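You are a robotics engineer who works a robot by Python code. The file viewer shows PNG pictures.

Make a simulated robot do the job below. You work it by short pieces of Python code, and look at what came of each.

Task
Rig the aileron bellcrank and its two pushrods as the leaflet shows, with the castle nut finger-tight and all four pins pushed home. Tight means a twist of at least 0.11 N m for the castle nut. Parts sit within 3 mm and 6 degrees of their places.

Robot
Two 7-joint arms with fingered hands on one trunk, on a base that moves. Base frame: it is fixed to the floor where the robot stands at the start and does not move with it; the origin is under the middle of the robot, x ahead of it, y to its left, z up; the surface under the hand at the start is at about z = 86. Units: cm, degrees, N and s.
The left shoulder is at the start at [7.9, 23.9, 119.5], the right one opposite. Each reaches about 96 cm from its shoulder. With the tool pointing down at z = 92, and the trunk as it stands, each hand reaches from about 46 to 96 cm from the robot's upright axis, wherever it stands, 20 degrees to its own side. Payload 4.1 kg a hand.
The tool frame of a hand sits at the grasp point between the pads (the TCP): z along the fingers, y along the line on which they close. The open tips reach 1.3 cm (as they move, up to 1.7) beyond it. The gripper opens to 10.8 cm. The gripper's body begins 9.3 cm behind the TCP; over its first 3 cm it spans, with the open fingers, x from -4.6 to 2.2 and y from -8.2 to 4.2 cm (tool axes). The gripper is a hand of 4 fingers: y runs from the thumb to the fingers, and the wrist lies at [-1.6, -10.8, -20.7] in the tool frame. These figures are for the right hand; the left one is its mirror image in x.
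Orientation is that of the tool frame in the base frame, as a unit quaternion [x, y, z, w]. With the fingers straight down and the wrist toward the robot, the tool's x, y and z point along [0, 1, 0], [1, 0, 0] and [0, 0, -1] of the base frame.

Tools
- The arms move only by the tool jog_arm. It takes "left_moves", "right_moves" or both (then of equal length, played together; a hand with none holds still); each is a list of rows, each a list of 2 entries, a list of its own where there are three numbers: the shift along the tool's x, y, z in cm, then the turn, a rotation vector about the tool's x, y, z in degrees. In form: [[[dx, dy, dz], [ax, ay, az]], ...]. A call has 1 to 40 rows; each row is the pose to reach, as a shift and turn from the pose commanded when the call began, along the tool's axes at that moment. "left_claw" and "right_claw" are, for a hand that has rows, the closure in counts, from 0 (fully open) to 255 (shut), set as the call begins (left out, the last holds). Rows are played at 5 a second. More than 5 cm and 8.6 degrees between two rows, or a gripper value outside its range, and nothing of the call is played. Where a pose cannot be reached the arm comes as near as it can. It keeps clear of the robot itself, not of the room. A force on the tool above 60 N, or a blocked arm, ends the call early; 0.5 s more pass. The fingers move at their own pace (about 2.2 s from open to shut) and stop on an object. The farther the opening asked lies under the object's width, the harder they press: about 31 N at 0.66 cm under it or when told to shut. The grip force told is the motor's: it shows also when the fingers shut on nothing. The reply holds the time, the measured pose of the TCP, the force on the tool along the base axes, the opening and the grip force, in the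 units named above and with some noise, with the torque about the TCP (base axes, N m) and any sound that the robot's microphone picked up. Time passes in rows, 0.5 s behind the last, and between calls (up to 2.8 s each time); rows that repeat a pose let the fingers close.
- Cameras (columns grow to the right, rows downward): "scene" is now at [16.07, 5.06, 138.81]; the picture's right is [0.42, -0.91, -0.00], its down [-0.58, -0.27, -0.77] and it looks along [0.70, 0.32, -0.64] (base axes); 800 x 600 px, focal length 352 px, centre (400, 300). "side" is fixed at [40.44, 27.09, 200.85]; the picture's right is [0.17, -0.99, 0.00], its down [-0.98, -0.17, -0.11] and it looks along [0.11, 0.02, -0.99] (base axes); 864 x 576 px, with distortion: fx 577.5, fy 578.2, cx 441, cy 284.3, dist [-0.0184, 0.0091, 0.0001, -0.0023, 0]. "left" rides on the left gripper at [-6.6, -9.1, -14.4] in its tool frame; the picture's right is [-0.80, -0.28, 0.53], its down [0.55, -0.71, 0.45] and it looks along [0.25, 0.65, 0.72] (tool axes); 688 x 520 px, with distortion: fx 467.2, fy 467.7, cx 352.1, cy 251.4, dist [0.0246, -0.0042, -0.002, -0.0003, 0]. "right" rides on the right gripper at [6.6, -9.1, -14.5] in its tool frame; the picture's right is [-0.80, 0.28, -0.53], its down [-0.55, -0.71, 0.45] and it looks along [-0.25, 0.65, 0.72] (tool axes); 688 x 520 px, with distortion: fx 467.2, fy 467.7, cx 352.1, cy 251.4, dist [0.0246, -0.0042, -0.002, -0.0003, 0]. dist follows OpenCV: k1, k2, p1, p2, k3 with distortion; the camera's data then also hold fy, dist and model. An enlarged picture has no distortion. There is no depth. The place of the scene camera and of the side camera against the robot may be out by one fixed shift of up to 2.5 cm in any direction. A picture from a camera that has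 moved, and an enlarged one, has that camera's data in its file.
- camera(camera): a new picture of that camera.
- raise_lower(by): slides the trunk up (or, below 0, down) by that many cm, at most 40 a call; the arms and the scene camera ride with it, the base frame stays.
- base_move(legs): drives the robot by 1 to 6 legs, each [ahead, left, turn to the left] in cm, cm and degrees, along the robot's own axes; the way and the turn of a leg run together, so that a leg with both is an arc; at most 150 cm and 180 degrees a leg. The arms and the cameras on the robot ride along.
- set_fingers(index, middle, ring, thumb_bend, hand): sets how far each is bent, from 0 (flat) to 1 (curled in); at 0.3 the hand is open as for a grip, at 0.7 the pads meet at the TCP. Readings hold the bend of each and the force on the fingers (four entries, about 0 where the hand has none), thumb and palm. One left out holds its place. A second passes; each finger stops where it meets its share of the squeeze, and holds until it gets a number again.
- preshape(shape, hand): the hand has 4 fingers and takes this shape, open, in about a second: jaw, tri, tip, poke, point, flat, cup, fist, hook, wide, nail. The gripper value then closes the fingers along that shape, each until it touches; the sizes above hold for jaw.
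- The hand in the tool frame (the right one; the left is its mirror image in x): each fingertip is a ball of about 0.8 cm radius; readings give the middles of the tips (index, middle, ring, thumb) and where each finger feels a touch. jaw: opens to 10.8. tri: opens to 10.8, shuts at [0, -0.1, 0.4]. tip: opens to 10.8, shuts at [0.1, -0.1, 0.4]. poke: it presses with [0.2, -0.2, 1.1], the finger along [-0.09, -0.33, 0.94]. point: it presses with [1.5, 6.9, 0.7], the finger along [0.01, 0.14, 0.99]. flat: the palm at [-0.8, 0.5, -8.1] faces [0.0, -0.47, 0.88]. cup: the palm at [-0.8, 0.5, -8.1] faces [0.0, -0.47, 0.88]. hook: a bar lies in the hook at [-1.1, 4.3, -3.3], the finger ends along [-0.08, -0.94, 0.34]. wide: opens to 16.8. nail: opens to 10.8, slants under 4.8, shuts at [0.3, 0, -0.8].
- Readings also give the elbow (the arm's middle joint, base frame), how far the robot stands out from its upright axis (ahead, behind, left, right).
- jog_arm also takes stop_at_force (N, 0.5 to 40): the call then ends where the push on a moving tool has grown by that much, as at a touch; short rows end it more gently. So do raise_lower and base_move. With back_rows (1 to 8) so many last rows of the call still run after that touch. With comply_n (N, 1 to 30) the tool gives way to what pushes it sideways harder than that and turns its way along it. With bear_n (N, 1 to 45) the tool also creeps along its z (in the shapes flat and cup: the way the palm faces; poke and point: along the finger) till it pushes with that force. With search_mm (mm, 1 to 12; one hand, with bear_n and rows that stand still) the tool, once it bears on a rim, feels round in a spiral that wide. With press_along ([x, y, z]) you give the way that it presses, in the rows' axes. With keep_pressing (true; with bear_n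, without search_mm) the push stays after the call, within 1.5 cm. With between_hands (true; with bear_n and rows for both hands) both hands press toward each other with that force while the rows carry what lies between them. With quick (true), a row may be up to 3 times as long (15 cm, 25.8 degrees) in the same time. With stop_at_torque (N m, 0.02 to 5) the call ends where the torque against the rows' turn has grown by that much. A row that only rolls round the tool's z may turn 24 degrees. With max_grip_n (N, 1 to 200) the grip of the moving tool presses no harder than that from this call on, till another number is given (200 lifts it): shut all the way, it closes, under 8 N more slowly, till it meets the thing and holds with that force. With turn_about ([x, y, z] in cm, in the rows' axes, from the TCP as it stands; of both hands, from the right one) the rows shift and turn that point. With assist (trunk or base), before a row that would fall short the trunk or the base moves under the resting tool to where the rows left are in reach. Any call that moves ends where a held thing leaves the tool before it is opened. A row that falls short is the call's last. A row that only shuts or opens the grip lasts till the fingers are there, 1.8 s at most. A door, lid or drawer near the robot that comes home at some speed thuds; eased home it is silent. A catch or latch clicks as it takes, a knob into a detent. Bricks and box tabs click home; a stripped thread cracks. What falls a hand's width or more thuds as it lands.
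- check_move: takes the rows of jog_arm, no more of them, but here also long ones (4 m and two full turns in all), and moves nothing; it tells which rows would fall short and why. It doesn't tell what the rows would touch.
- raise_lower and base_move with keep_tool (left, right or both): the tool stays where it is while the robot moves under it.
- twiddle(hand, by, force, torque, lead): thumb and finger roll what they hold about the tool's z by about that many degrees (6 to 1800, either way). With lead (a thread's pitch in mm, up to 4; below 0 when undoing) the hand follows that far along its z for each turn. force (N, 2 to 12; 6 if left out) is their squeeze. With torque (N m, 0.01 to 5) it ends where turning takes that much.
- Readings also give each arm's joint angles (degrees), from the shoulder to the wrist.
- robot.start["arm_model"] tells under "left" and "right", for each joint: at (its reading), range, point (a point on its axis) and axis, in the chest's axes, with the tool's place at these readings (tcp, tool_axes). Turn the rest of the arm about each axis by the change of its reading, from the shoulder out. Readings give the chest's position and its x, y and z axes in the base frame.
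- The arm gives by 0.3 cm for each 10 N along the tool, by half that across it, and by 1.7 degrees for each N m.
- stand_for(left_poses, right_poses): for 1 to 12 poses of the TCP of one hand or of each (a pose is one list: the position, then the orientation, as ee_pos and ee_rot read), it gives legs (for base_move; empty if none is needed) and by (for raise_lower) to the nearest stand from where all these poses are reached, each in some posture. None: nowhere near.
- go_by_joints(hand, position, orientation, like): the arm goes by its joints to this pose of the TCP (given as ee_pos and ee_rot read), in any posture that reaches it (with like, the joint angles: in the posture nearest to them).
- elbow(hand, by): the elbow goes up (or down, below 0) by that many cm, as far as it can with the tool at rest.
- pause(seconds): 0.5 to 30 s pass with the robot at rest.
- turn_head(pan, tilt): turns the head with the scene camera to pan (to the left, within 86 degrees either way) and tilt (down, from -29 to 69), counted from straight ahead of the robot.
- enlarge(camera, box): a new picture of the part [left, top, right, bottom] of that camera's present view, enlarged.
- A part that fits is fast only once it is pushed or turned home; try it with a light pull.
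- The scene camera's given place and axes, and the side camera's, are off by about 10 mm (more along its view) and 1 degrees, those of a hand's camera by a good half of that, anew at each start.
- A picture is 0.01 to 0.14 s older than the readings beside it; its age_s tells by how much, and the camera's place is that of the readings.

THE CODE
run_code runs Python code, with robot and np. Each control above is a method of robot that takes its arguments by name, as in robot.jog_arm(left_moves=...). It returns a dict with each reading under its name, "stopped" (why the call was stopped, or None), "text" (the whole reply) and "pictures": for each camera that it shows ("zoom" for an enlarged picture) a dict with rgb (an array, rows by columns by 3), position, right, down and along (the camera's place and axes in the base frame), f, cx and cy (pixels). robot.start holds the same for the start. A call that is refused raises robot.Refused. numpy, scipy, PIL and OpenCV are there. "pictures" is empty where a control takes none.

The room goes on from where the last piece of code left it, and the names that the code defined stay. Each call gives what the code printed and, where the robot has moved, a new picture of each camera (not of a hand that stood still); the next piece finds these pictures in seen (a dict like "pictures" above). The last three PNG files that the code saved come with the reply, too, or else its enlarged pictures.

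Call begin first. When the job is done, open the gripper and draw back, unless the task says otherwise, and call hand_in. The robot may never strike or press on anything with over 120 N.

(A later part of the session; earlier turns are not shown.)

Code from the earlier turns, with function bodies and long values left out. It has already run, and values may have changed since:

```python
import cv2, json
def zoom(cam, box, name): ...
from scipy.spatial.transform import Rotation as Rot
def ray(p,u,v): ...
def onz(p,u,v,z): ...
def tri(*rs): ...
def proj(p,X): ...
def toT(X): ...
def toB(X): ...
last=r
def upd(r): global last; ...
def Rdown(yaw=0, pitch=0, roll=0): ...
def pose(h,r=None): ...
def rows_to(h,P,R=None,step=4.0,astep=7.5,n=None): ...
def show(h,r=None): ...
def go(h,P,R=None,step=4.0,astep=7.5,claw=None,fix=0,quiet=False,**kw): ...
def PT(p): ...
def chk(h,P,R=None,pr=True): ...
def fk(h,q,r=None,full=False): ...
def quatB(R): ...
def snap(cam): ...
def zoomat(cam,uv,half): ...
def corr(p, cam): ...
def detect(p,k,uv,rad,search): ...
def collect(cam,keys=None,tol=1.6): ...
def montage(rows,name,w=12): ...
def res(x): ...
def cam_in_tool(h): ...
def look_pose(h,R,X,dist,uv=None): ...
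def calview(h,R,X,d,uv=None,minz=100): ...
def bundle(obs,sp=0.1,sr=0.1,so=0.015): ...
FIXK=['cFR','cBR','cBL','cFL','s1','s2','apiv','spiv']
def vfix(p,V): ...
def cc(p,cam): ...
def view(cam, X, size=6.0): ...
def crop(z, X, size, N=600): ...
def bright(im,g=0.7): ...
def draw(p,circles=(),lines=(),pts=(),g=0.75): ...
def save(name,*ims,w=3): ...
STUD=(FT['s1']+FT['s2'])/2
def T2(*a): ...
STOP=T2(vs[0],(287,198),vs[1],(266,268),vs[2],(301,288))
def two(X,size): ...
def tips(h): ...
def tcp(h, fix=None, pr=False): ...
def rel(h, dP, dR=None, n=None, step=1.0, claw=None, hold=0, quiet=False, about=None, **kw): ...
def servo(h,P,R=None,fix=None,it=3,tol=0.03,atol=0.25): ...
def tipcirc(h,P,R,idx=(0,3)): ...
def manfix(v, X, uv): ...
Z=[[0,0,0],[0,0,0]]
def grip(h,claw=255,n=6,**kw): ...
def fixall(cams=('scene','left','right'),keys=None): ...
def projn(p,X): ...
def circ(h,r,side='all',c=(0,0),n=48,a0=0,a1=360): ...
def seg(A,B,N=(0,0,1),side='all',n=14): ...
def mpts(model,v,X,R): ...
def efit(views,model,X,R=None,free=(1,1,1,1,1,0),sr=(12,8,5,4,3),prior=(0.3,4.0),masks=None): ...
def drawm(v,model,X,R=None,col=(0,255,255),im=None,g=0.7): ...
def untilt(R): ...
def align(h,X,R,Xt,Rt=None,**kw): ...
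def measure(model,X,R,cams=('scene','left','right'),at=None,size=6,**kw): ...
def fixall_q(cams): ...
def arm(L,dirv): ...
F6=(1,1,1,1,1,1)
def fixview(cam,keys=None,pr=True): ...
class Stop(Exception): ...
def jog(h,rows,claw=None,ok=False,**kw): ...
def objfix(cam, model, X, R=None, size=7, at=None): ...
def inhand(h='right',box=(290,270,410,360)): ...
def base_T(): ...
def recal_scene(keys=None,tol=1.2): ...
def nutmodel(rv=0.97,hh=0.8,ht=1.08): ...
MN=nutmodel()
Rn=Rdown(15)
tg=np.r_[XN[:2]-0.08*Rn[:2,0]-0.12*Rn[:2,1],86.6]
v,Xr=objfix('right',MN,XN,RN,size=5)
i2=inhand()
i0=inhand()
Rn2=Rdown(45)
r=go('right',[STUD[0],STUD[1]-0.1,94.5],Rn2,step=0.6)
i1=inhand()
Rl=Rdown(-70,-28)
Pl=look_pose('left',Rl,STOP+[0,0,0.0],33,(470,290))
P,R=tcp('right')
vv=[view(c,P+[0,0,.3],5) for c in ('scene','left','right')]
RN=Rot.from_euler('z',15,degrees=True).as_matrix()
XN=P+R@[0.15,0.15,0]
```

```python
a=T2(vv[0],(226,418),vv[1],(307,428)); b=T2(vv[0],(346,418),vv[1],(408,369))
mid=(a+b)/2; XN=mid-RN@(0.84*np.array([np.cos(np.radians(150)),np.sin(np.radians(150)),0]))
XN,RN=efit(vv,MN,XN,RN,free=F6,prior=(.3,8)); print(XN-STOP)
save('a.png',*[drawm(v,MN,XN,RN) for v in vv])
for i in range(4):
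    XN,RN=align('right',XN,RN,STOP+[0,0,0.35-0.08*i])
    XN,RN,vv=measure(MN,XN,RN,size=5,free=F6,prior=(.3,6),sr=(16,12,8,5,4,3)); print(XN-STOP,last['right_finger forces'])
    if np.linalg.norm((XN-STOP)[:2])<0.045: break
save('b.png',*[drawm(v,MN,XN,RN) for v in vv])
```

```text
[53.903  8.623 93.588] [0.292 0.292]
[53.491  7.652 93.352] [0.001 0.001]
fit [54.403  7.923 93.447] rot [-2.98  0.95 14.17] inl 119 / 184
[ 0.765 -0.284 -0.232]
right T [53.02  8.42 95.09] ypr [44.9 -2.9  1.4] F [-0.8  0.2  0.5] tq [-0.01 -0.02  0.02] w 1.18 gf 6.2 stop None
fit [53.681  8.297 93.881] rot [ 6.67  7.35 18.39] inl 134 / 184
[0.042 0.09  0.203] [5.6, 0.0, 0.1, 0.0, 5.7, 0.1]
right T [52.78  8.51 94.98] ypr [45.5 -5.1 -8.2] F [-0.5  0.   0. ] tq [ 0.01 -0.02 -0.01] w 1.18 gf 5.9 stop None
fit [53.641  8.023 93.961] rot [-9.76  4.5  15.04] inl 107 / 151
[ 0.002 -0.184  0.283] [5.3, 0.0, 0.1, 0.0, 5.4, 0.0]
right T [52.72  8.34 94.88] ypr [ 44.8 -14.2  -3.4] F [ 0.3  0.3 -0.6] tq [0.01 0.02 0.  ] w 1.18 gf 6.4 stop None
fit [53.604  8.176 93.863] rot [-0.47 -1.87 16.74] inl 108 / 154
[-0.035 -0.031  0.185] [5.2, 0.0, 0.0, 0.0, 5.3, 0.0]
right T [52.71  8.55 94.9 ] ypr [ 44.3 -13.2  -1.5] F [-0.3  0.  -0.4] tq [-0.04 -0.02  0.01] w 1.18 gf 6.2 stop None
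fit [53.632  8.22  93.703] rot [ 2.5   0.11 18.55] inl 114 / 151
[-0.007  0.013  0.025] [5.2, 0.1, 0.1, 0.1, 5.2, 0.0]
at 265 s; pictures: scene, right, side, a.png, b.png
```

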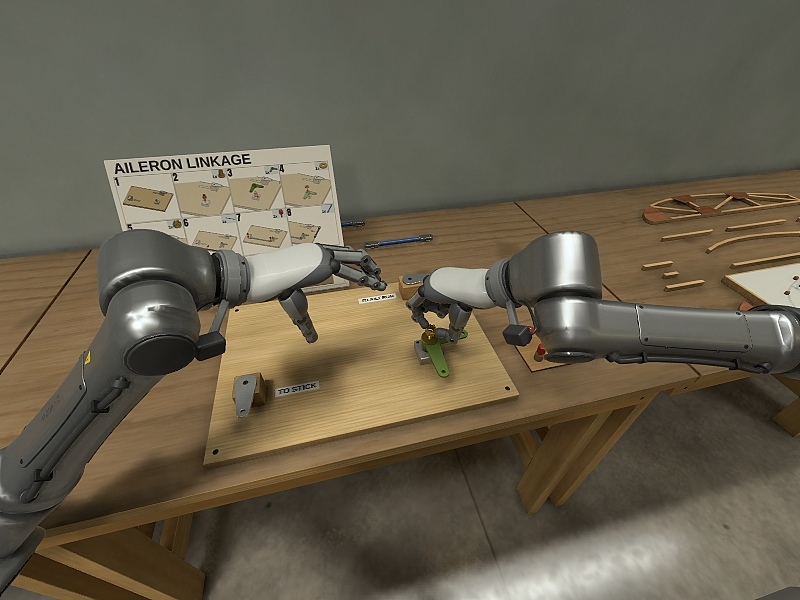

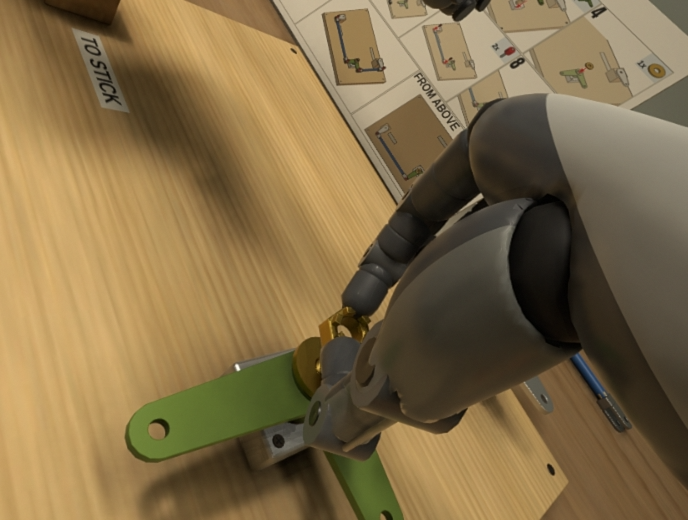

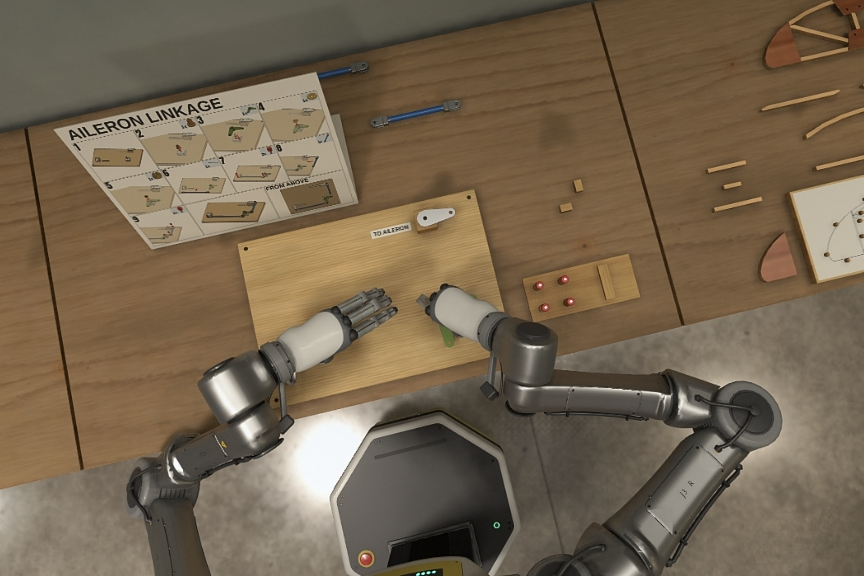

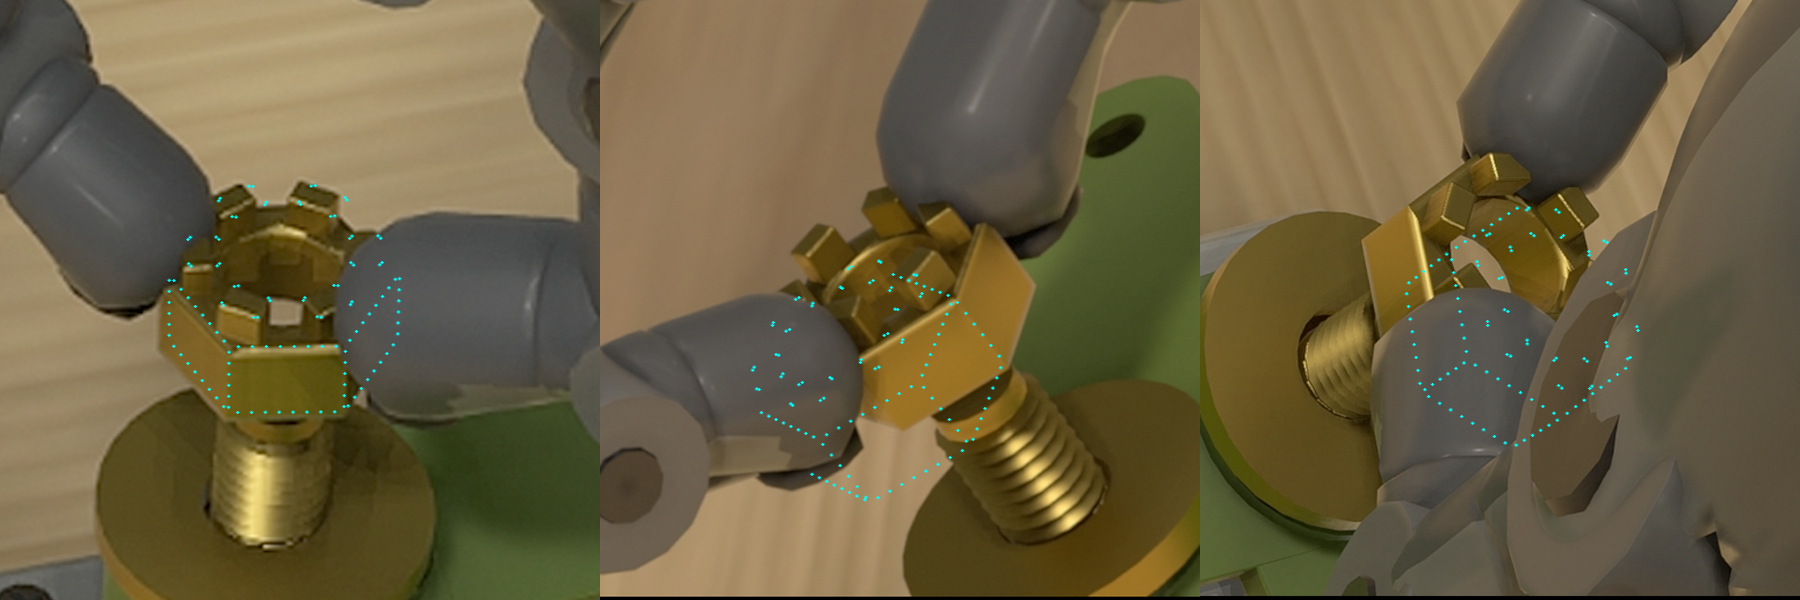

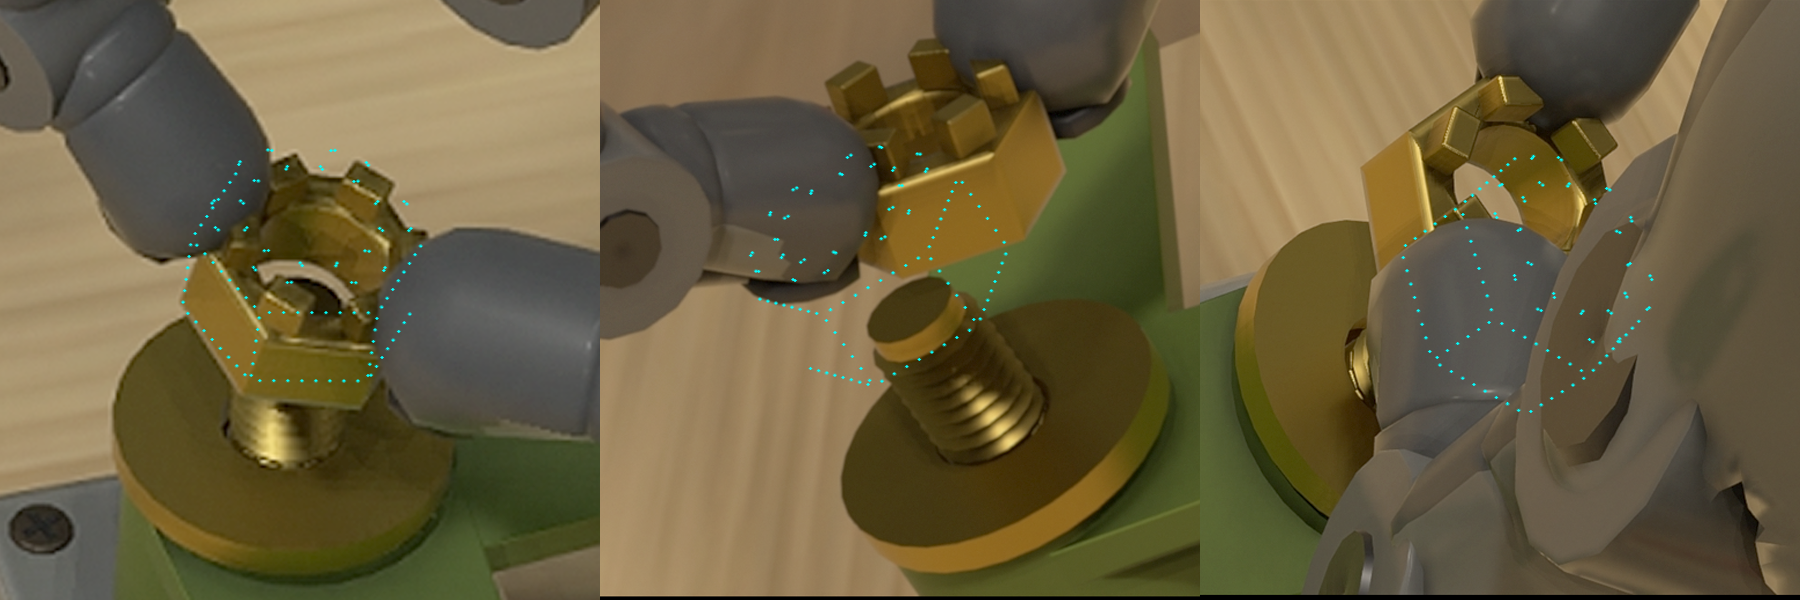

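```python
r=go('right',[STUD[0],STUD[1]-0.1,95.0],Rn2,step=0.6,astep=3)
r=go('right',[STUD[0],STUD[1]-0.1,94.5],Rn2,step=0.3)
fixall()
P,R=tcp('right'); print(P)
vv=[view(c,P+[0,0,.3],5) for c in ('scene','left','right')]
def msfit(vv,model,X,R,spread=0.15,n=12,**kw):
    import io,contextlib
    best=None; rng=np.random.default_rng(0)
    for i in range(n):
        buf=io.StringIO()
        with contextlib.redirect_stdout(buf): X1,R1=efit(vv,model,X+(rng.uniform(-1,1,3)*spread if i else 0),R,**kw)
        sc=score(vv,model,X1,R1)
        if best is None or sum(sc)>sum(best[0]): best=(sc,X1,R1,buf.getvalue())
    print(best[3].strip(),'score',np.round(best[0],2)); return best[1],best[2]
def score(vv,model,X,R):
    out=[]
    for v in vv:
        if '_g' not in v:
            im=cv2.GaussianBlur(np.log(v['rgb'].astype(np.float32)+12),(0,0),1.5)
            v['_g']=(cv2.Sobel(im,cv2.CV_32F,1,0)/8,cv2.Sobel(im,cv2.CV_32F,0,1)/8)
        gx,gy=v['_g']; P,T=mpts(model,v,X,R); u=projn(v,X+P@R.T); t=projn(v,X+(P+.01*T)@R.T)-u; t/=np.linalg.norm(t,axis=1)[:,None]+1e-9
        H,W=gx.shape[:2]; i=np.clip(u[:,1].astype(int),0,H-1); j=np.clip(u[:,0].astype(int),0,W-1)
        g=np.linalg.norm(-gx[i,j]*t[:,1:2]+gy[i,j]*t[:,0:1],axis=1); out.append(float(np.mean(np.minimum(g/0.04,1))))
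    return out
RN=Rot.from_euler('z',15,degrees=True).as_matrix()
XN,RN=msfit(vv,MN,P+R@[0.15,0.15,0.15],RN,free=F6,prior=(.3,6)); print(XN-STOP, R.T@(XN-P))
save('a.png',*[drawm(v,MN,XN,RN) for v in vv])
```

```text
right T [53.52  8.03 94.96] ypr [45.2 -0.1  0. ] F [ 1.1 -0.  -0.3] tq [ 0.01 -0.01  0.01] w 1.18 gf 5.5 stop None
right T [53.79  7.94 94.56] ypr [44.6  0.4 -0.1] F [0.2 0.4 0.1] tq [ 0.02 -0.01 -0.02] w 1.18 gf 6.2 stop None
fix scene ['cFR', 'cBL', 'cFL', 's1', 'spiv'] of 5 [ 0.     0.002 -0.002] [ 0.004 -0.007  0.01 ] chi 1.8
fix left ['cFR', 'cBR', 'apiv'] of 3 [ 0.078 -0.045  0.018] [-0.022  0.02   0.054] chi 1.7
fix right ['cBR', 's2'] of 2 [-0.114 -0.053 -0.048] [-0.015  0.044 -0.048] chi 3.0
[53.766  7.938 94.405]
fit [53.695  8.124 94.284] rot [-2.33  0.14 16.57] inl 204 / 254 score [0.79 0.83 0.6 ]
[ 0.056 -0.083  0.606] [0.183 0.081 0.119]
at 267 s; pictures: scene, right, side, a.png
```

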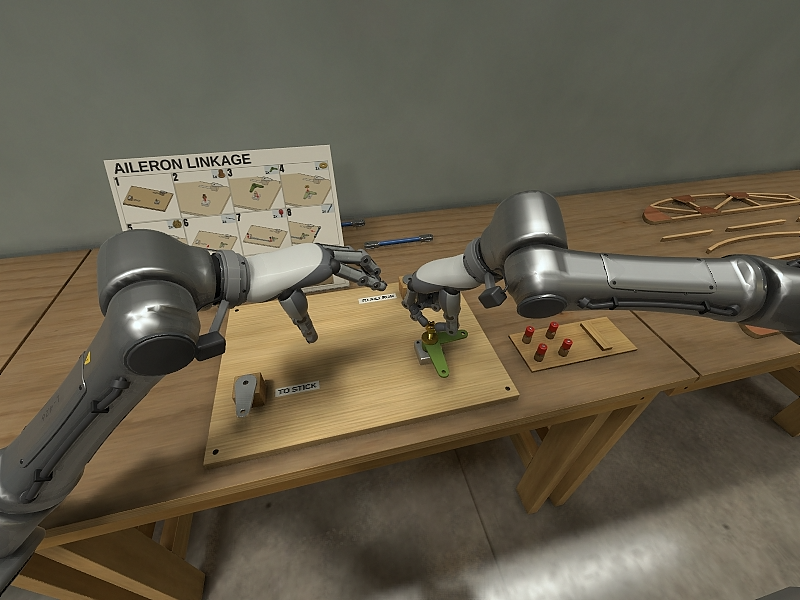

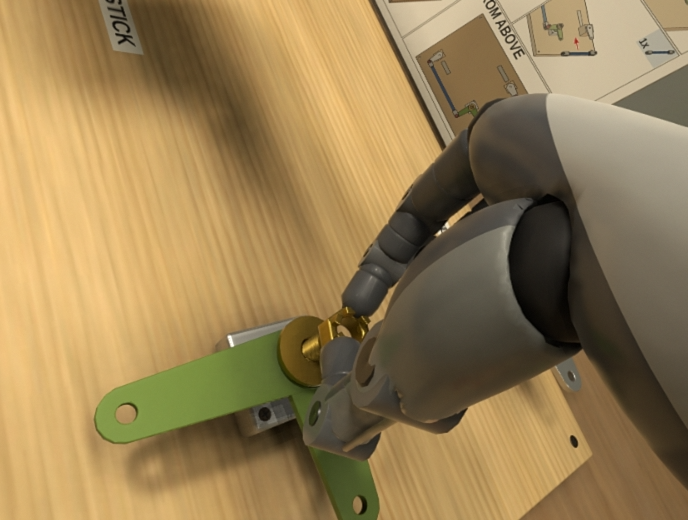

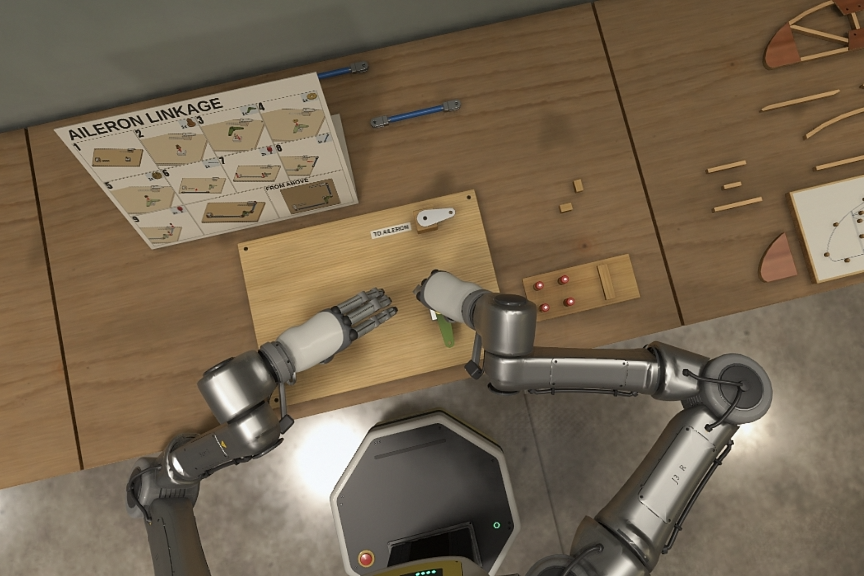

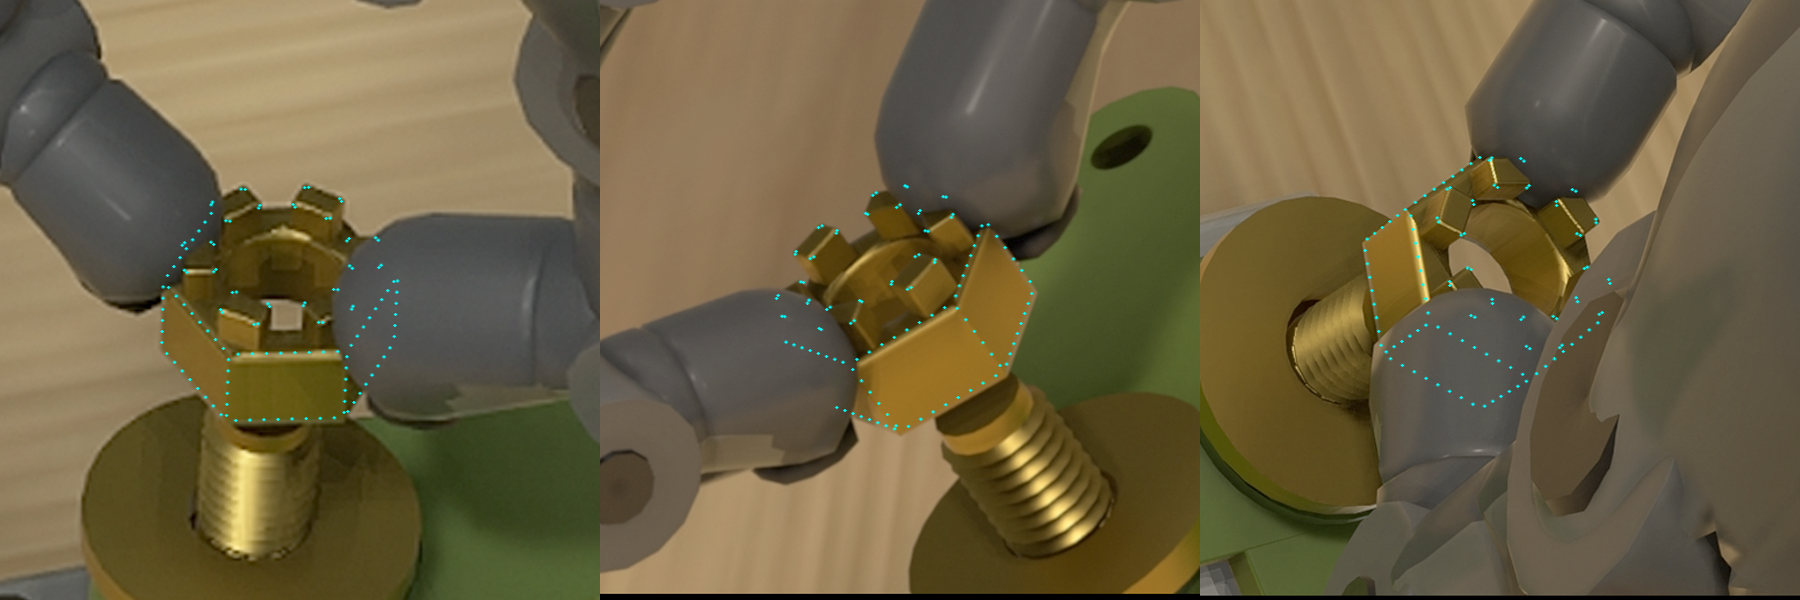

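```python
def measure2(model,X,R,cams=('scene','left','right'),at=None,size=6,minsc=0.45,n=6,spread=0.12,**kw):
    fixall_q(cams)
    vv=[view(c,X if at is None else at,size) for c in cams]
    X1,R1=msfit(vv,model,X,R,n=n,spread=spread,**kw)
    sc=score(vv,model,X1,R1)
    if np.mean(sc)<minsc:
        save('bad.png',*[drawm(v,model,X1,R1) for v in vv]); raise Stop('poor fit')
    return X1,R1,vv
for i in range(4):
    XN,RN=align('right',XN,RN,STOP+[0,0,0.3-0.06*i],Rt=None if i==0 else RN)
    XN,RN,vv=measure2(MN,XN,RN,at=STOP+[0,0,.6],size=5,free=F6,prior=(.3,4),minsc=0.6); print(XN-STOP,last['right_finger forces'])
    if np.linalg.norm((XN-STOP)[:2])<0.045: break
save('b.png',*[drawm(v,MN,XN,RN) for v in vv])
```

```text
right T [53.75  8.   94.18] ypr [44.5 -1.6  1.5] F [-0.1 -0.4  0.8] tq [0.02 0.01 0.01] w 1.18 gf 5.9 stop None
fit [53.642  8.095 93.937] rot [-0.2  -0.91 17.11] inl 189 / 258 score [0.81 0.83 0.61]
[ 0.003 -0.112  0.259] [4.9, 0.0, 0.0, 0.0, 4.9, 0.0]
right T [53.56  8.11 94.18] ypr [44.6 -1.5  1.5] F [-0.4 -0.6  0. ] tq [-0.02 -0.   -0.01] w 1.18 gf 6.1 stop None
fit [53.621  8.339 93.955] rot [-0.04 -0.45 16.11] inl 188 / 239 score [0.82 0.83 0.6 ]
[-0.018  0.132  0.277] [4.9, 0.1, 0.1, 0.0, 4.9, 0.1]
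right T [53.72  7.88 93.98] ypr [44.6 -1.4  1.6] F [ 0.6 -0.1  0.2] tq [0.   0.   0.04] w 1.18 gf 6.2 stop None
fit [53.618  8.129 93.829] rot [-0.37  0.04 16.41] inl 205 / 244 score [0.82 0.81 0.58]
[-0.02  -0.078  0.15 ] [4.9, 0.0, 0.0, 0.0, 4.8, 0.0]
right T [53.75  8.23 93.94] ypr [44.5 -1.3  1.5] F [-0.3 -0.6  0.5] tq [-0.02  0.04  0.03] w 1.18 gf 6.1 stop None
fit [53.686  8.285 93.701] rot [ 1.38  0.92 16.12] inl 167 / 234 score [0.79 0.82 0.59]
[0.048 0.078 0.023] [4.9, 0.1, 0.1, 0.1, 4.9, 0.0]
at 271 s; pictures: scene, right, side, b.png
```

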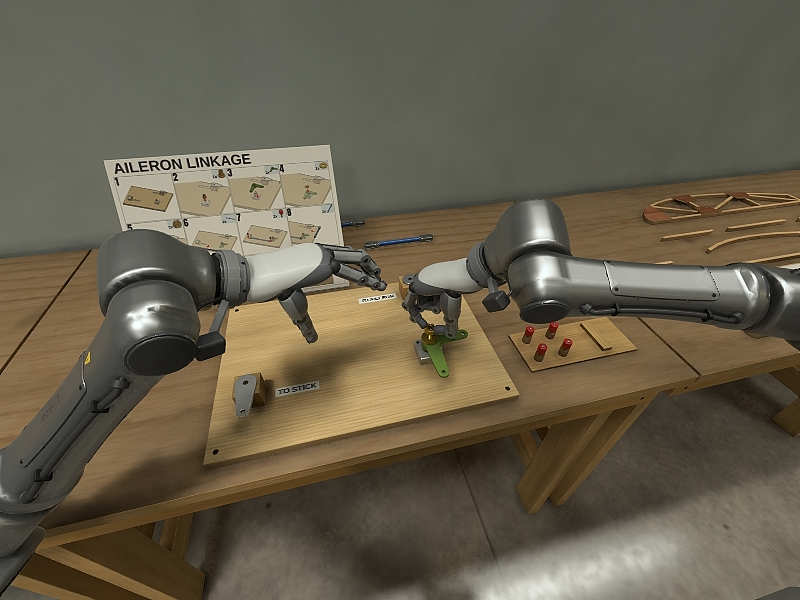

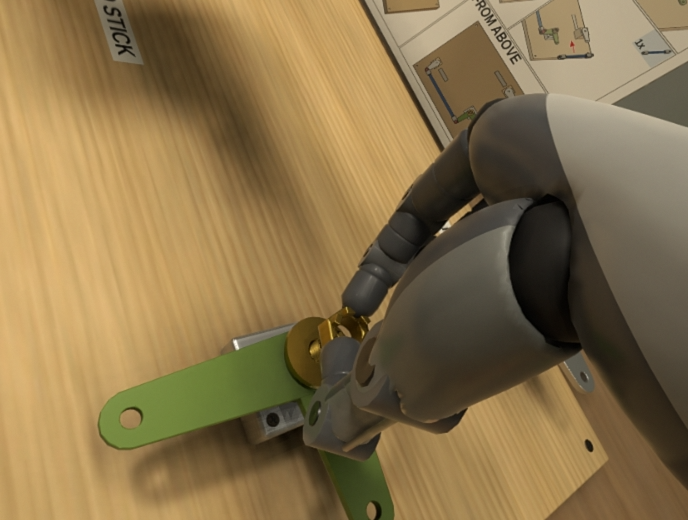

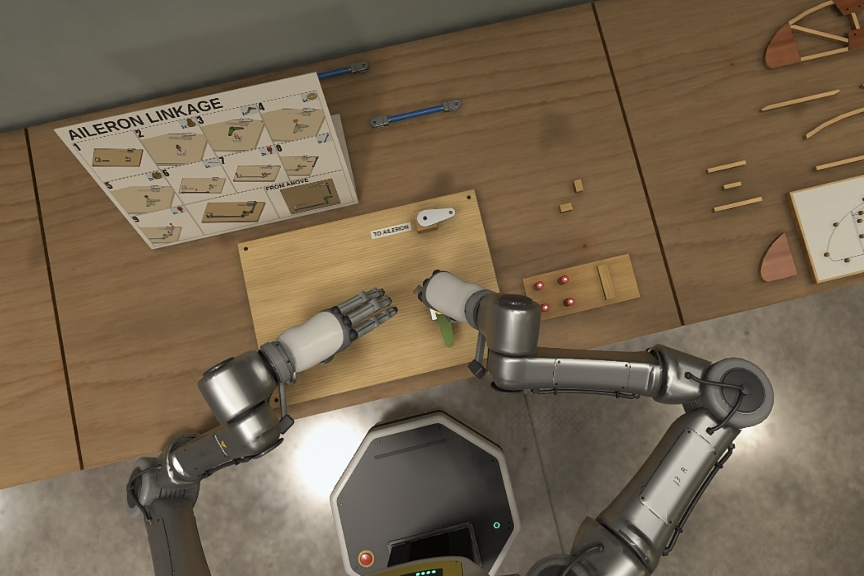

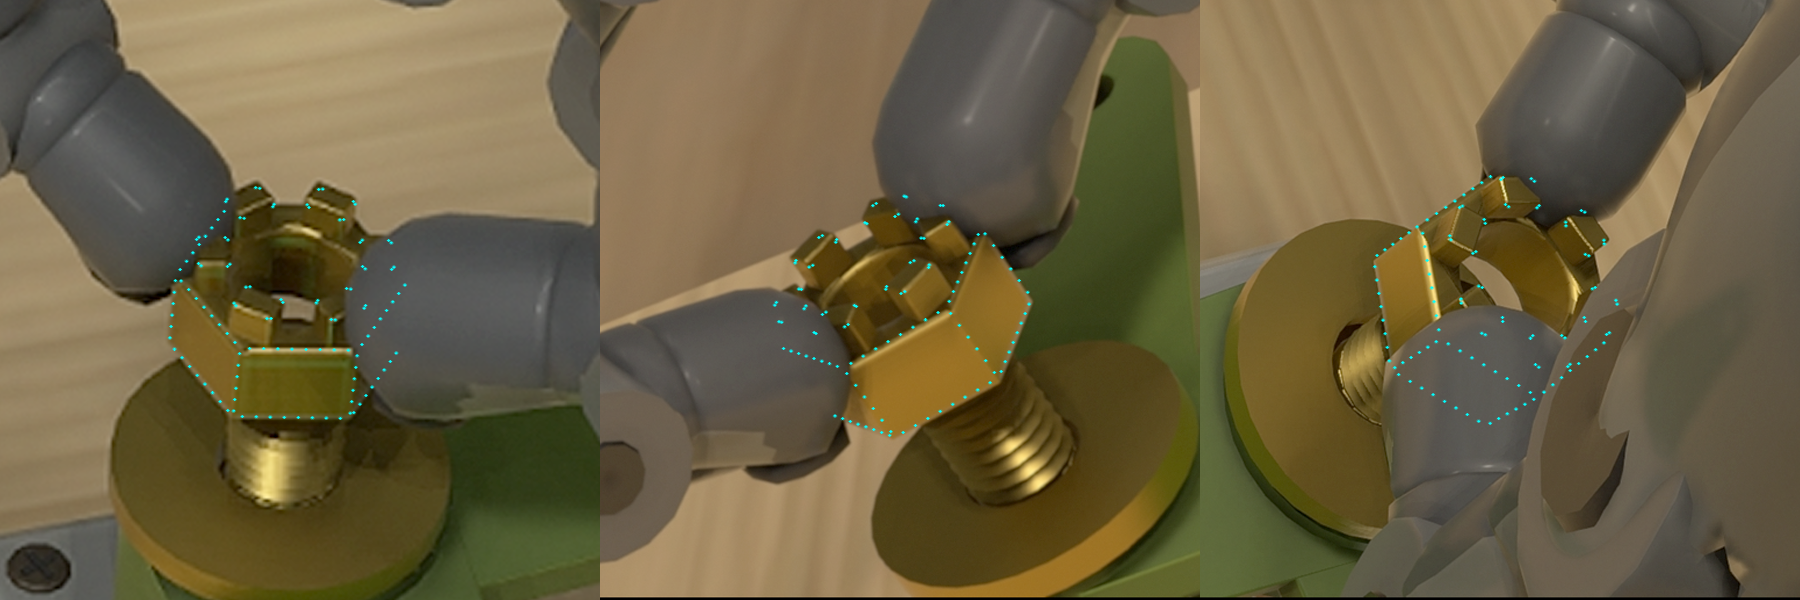

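```python
p0=pose('right')[0]
r=rel('right',[-0.02,-0.03,-0.1],n=2,stop_at_force=2.5,hold=1)
r=rel('right',[0,0,-0.4],step=0.04,stop_at_force=2.5,hold=2)
XN,RN,vv=measure2(MN,XN+[-0.04,-0.06,-0.25],RN,at=STOP+[0,0,.3],size=5,free=F6,prior=(.3,4),minsc=0.6,n=10,spread=0.2); print(XN-STOP,last['right_finger forces'])
save('b.png',*[drawm(v,MN,XN,RN) for v in vv])
```

```text
right T [53.76  8.17 93.93] ypr [44.5 -1.3  1.5] F [-0.2 -0.1 -0.8] tq [-0.01  0.    0.03] w 1.18 gf 5.9 stop None
right T [53.8   8.11 93.64] ypr [44.5 -1.3  1.5] F [-1.4 -1.   0.3] tq [ 0.01 -0.01  0.01] w 1.19 gf 5.7 stop None
fit [53.671  8.258 93.36 ] rot [ 1.56  3.47 17.71] inl 169 / 231 score [0.83 0.8  0.61]
[ 0.032  0.051 -0.318] [4.1, 0.0, 0.0, 0.0, 5.8, 0.0]
at 275 s; pictures: scene, right, side, b.png
```

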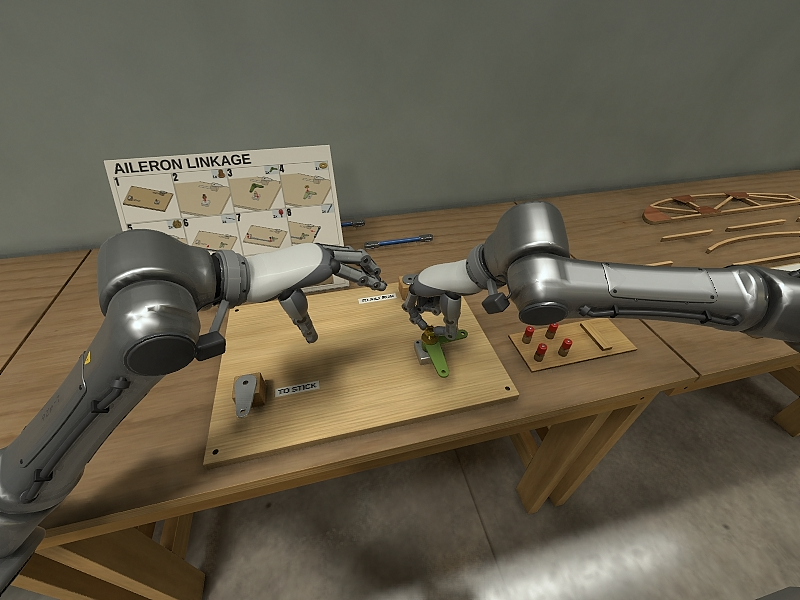

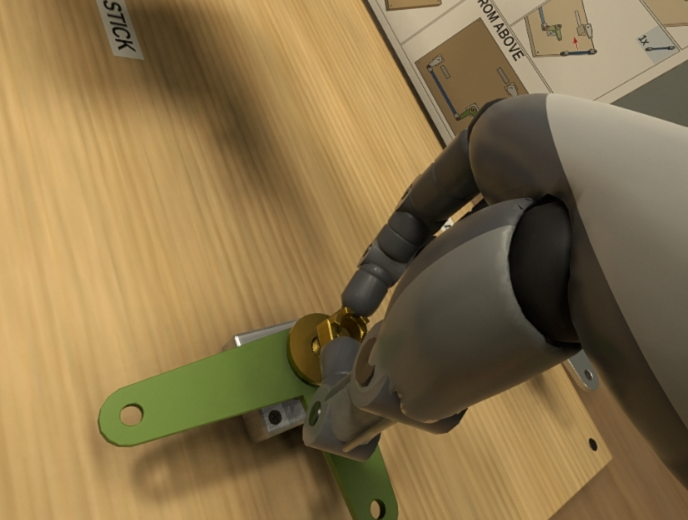

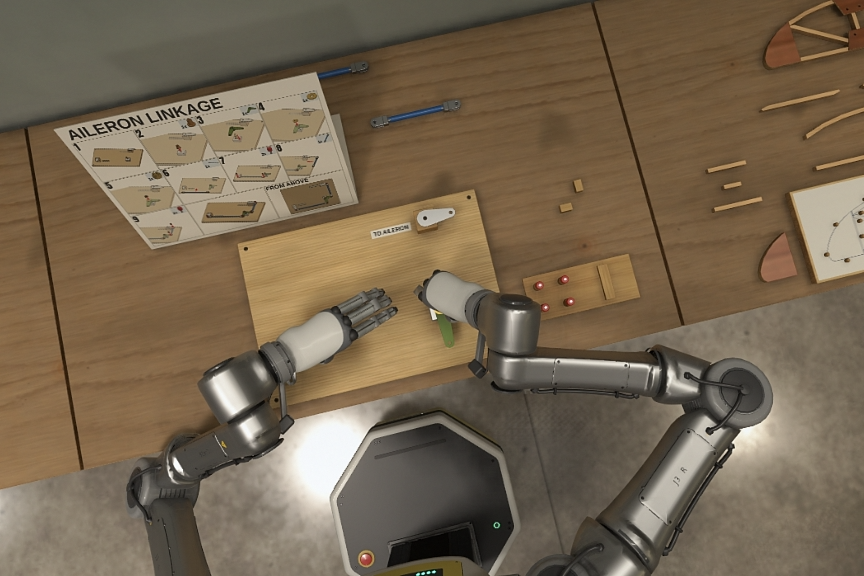

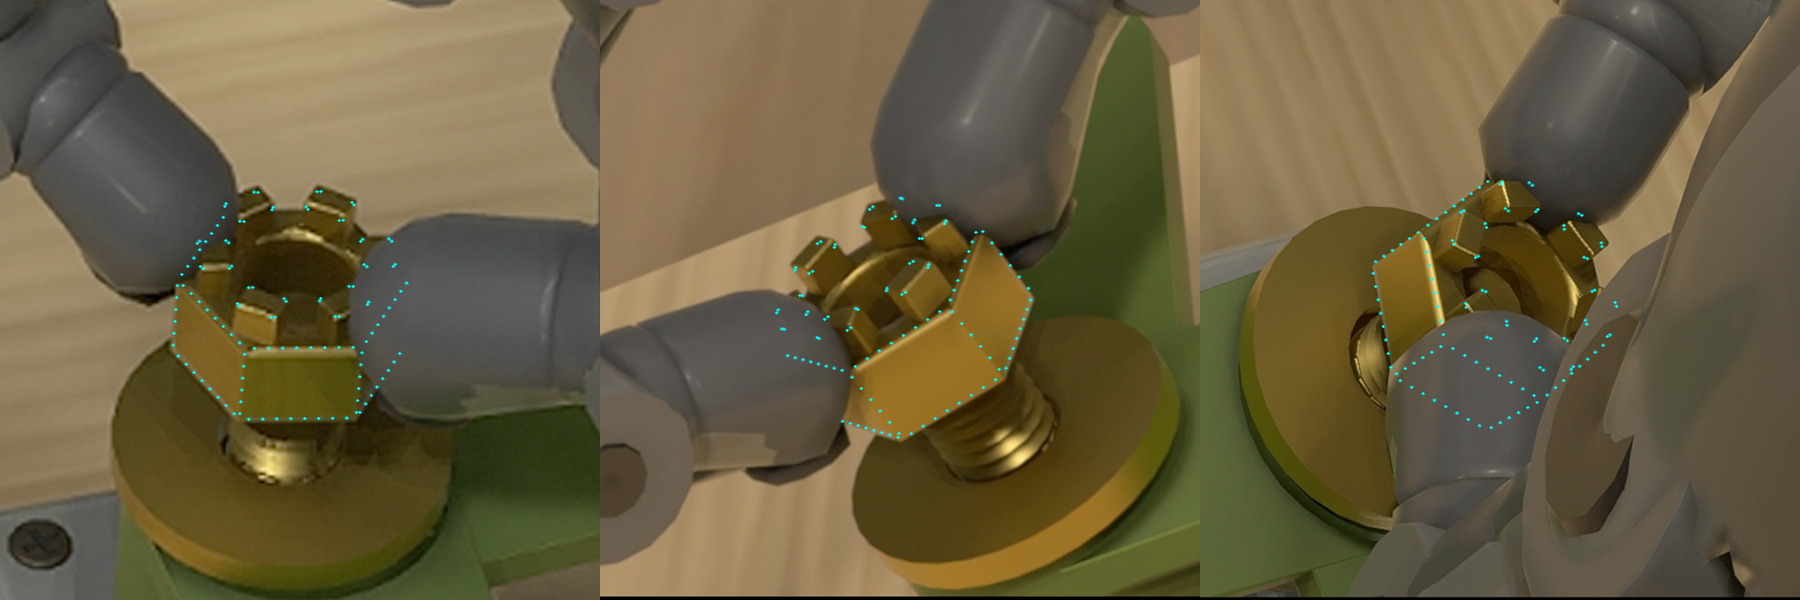

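```python
r=rel('right',[-0.06,-0.04,0],n=1,hold=4)
r=jog('right',[Z]*8,bear_n=2); show('right'); print(r['text'][:300] if r['stopped'] else '')
XN,RN,vv=measure2(MN,XN+[-0.02,-0.03,-0.05],RN,at=STOP+[0,0,.2],size=5,free=F6,prior=(.3,4),minsc=0.6,n=10,spread=0.15); print(XN-STOP,last['right_finger forces'])
save('b.png',*[drawm(v,MN,XN,RN) for v in vv])
```

```text
right T [53.73  8.1  93.57] ypr [44.5 -1.3  1.5] F [0.  0.1 0.1] tq [ 0.04 -0.01  0.02] w 1.16 gf 6.3 stop None
right T [53.6   8.11 93.56] ypr [44.5 -1.3  1.5] F [-0.5 -1.3  1.6] tq [-0.    0.02 -0.05] w 1.14 gf 5.8 stop None

fit [53.58   8.251 93.084] rot [ 2.55  3.4  19.71] inl 176 / 249 score [0.79 0.8  0.57]
[-0.059  0.044 -0.595] [4.6, 0.0, 0.1, 0.1, 5.6, 0.1]
at 279 s; pictures: scene, side, b.png
```

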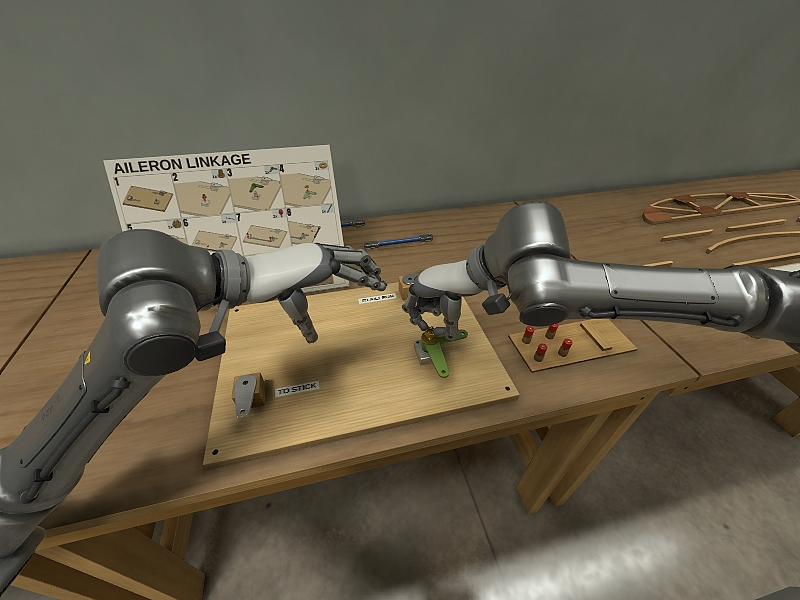

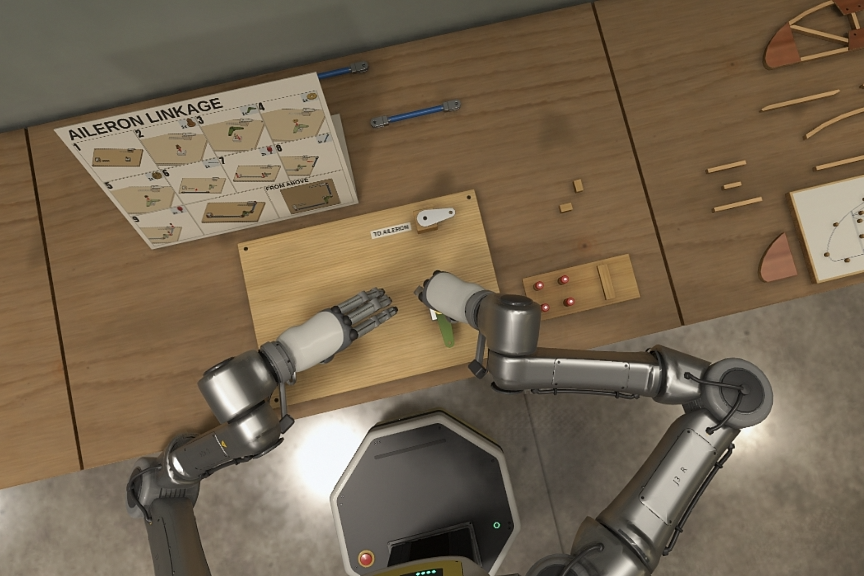

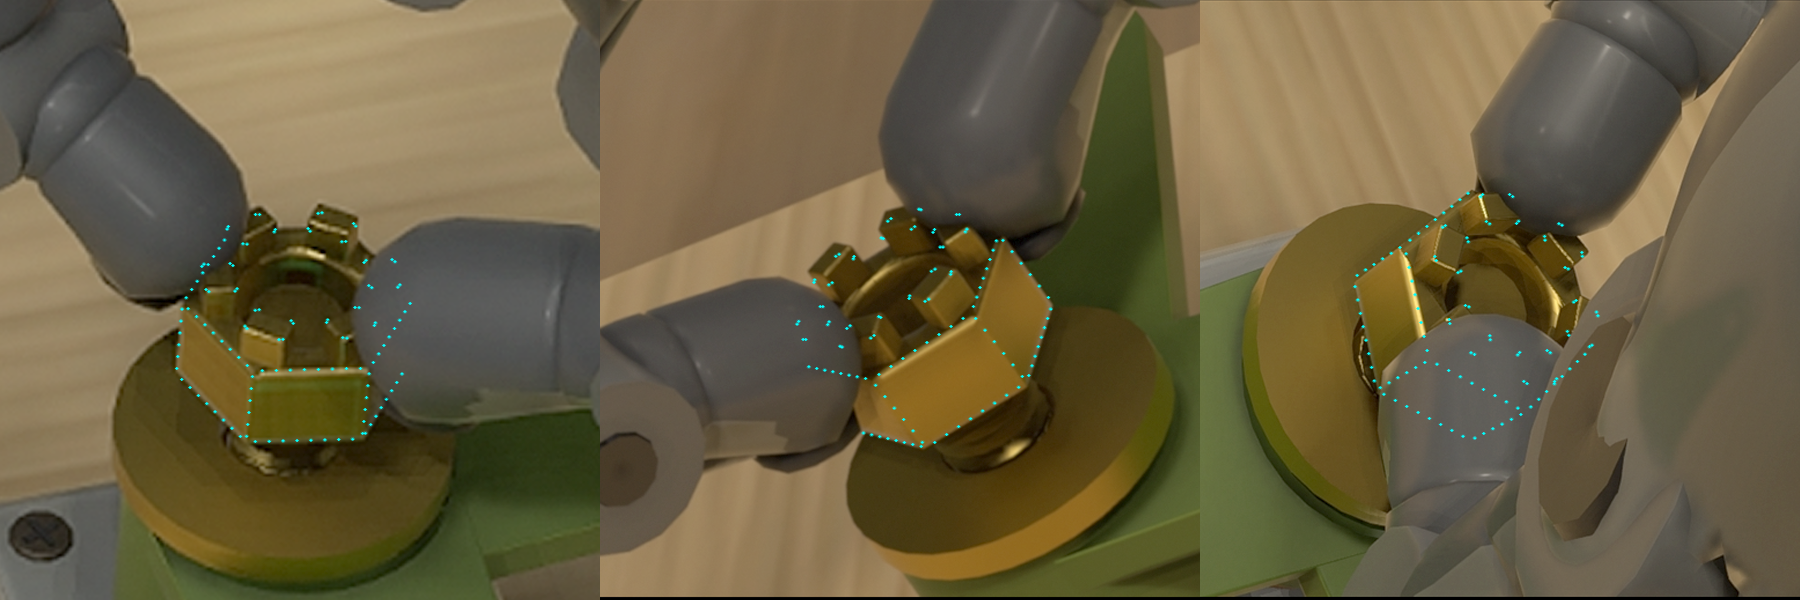

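```python
r=jog('right',[Z]*3,195); show('right')
XN,RN,vv=measure2(MN,XN,RN,at=STOP+[0,0,.0],size=5,free=F6,prior=(.3,4),minsc=0.5,n=10,spread=0.15); print(XN-STOP)
save('b.png',*[drawm(v,MN,XN,RN) for v in vv])
P,R=tcp('right'); tg=np.r_[STOP[:2]-0.15*Rn2[:2,0]-0.1*Rn2[:2,1],XN[2]+0.02]; print(P,tg)
rel('right',tg-P,Rot.from_matrix(Rn2@R.T).as_rotvec(degrees=True),n=3,hold=1,stop_at_force=3)
P,R=tcp('right',FIXK); print(P,tg)
```

```text
right T [53.59  8.11 93.56] ypr [44.5 -1.3  1.5] F [ 0.3 -0.6  0.2] tq [ 0.01 -0.02  0.  ] w 2.51 gf 0.1 stop None
fit [53.611  8.222 93.14 ] rot [ 0.43  0.68 19.54] inl 227 / 320 score [0.96 0.94 0.88]
[-0.027  0.015 -0.538]
[53.698  8.029 93.458] [53.674  8.03  93.16 ]
right T [53.66  8.06 93.16] ypr [45.2 -0.   0.4] F [-0.1  0.9 -0.4] tq [-0.02 -0.01  0.03] w 2.51 gf 0.1 stop None
[53.661  8.033 93.137] [53.674  8.03  93.16 ]
at 281 s; pictures: scene, right, side, b.png
```

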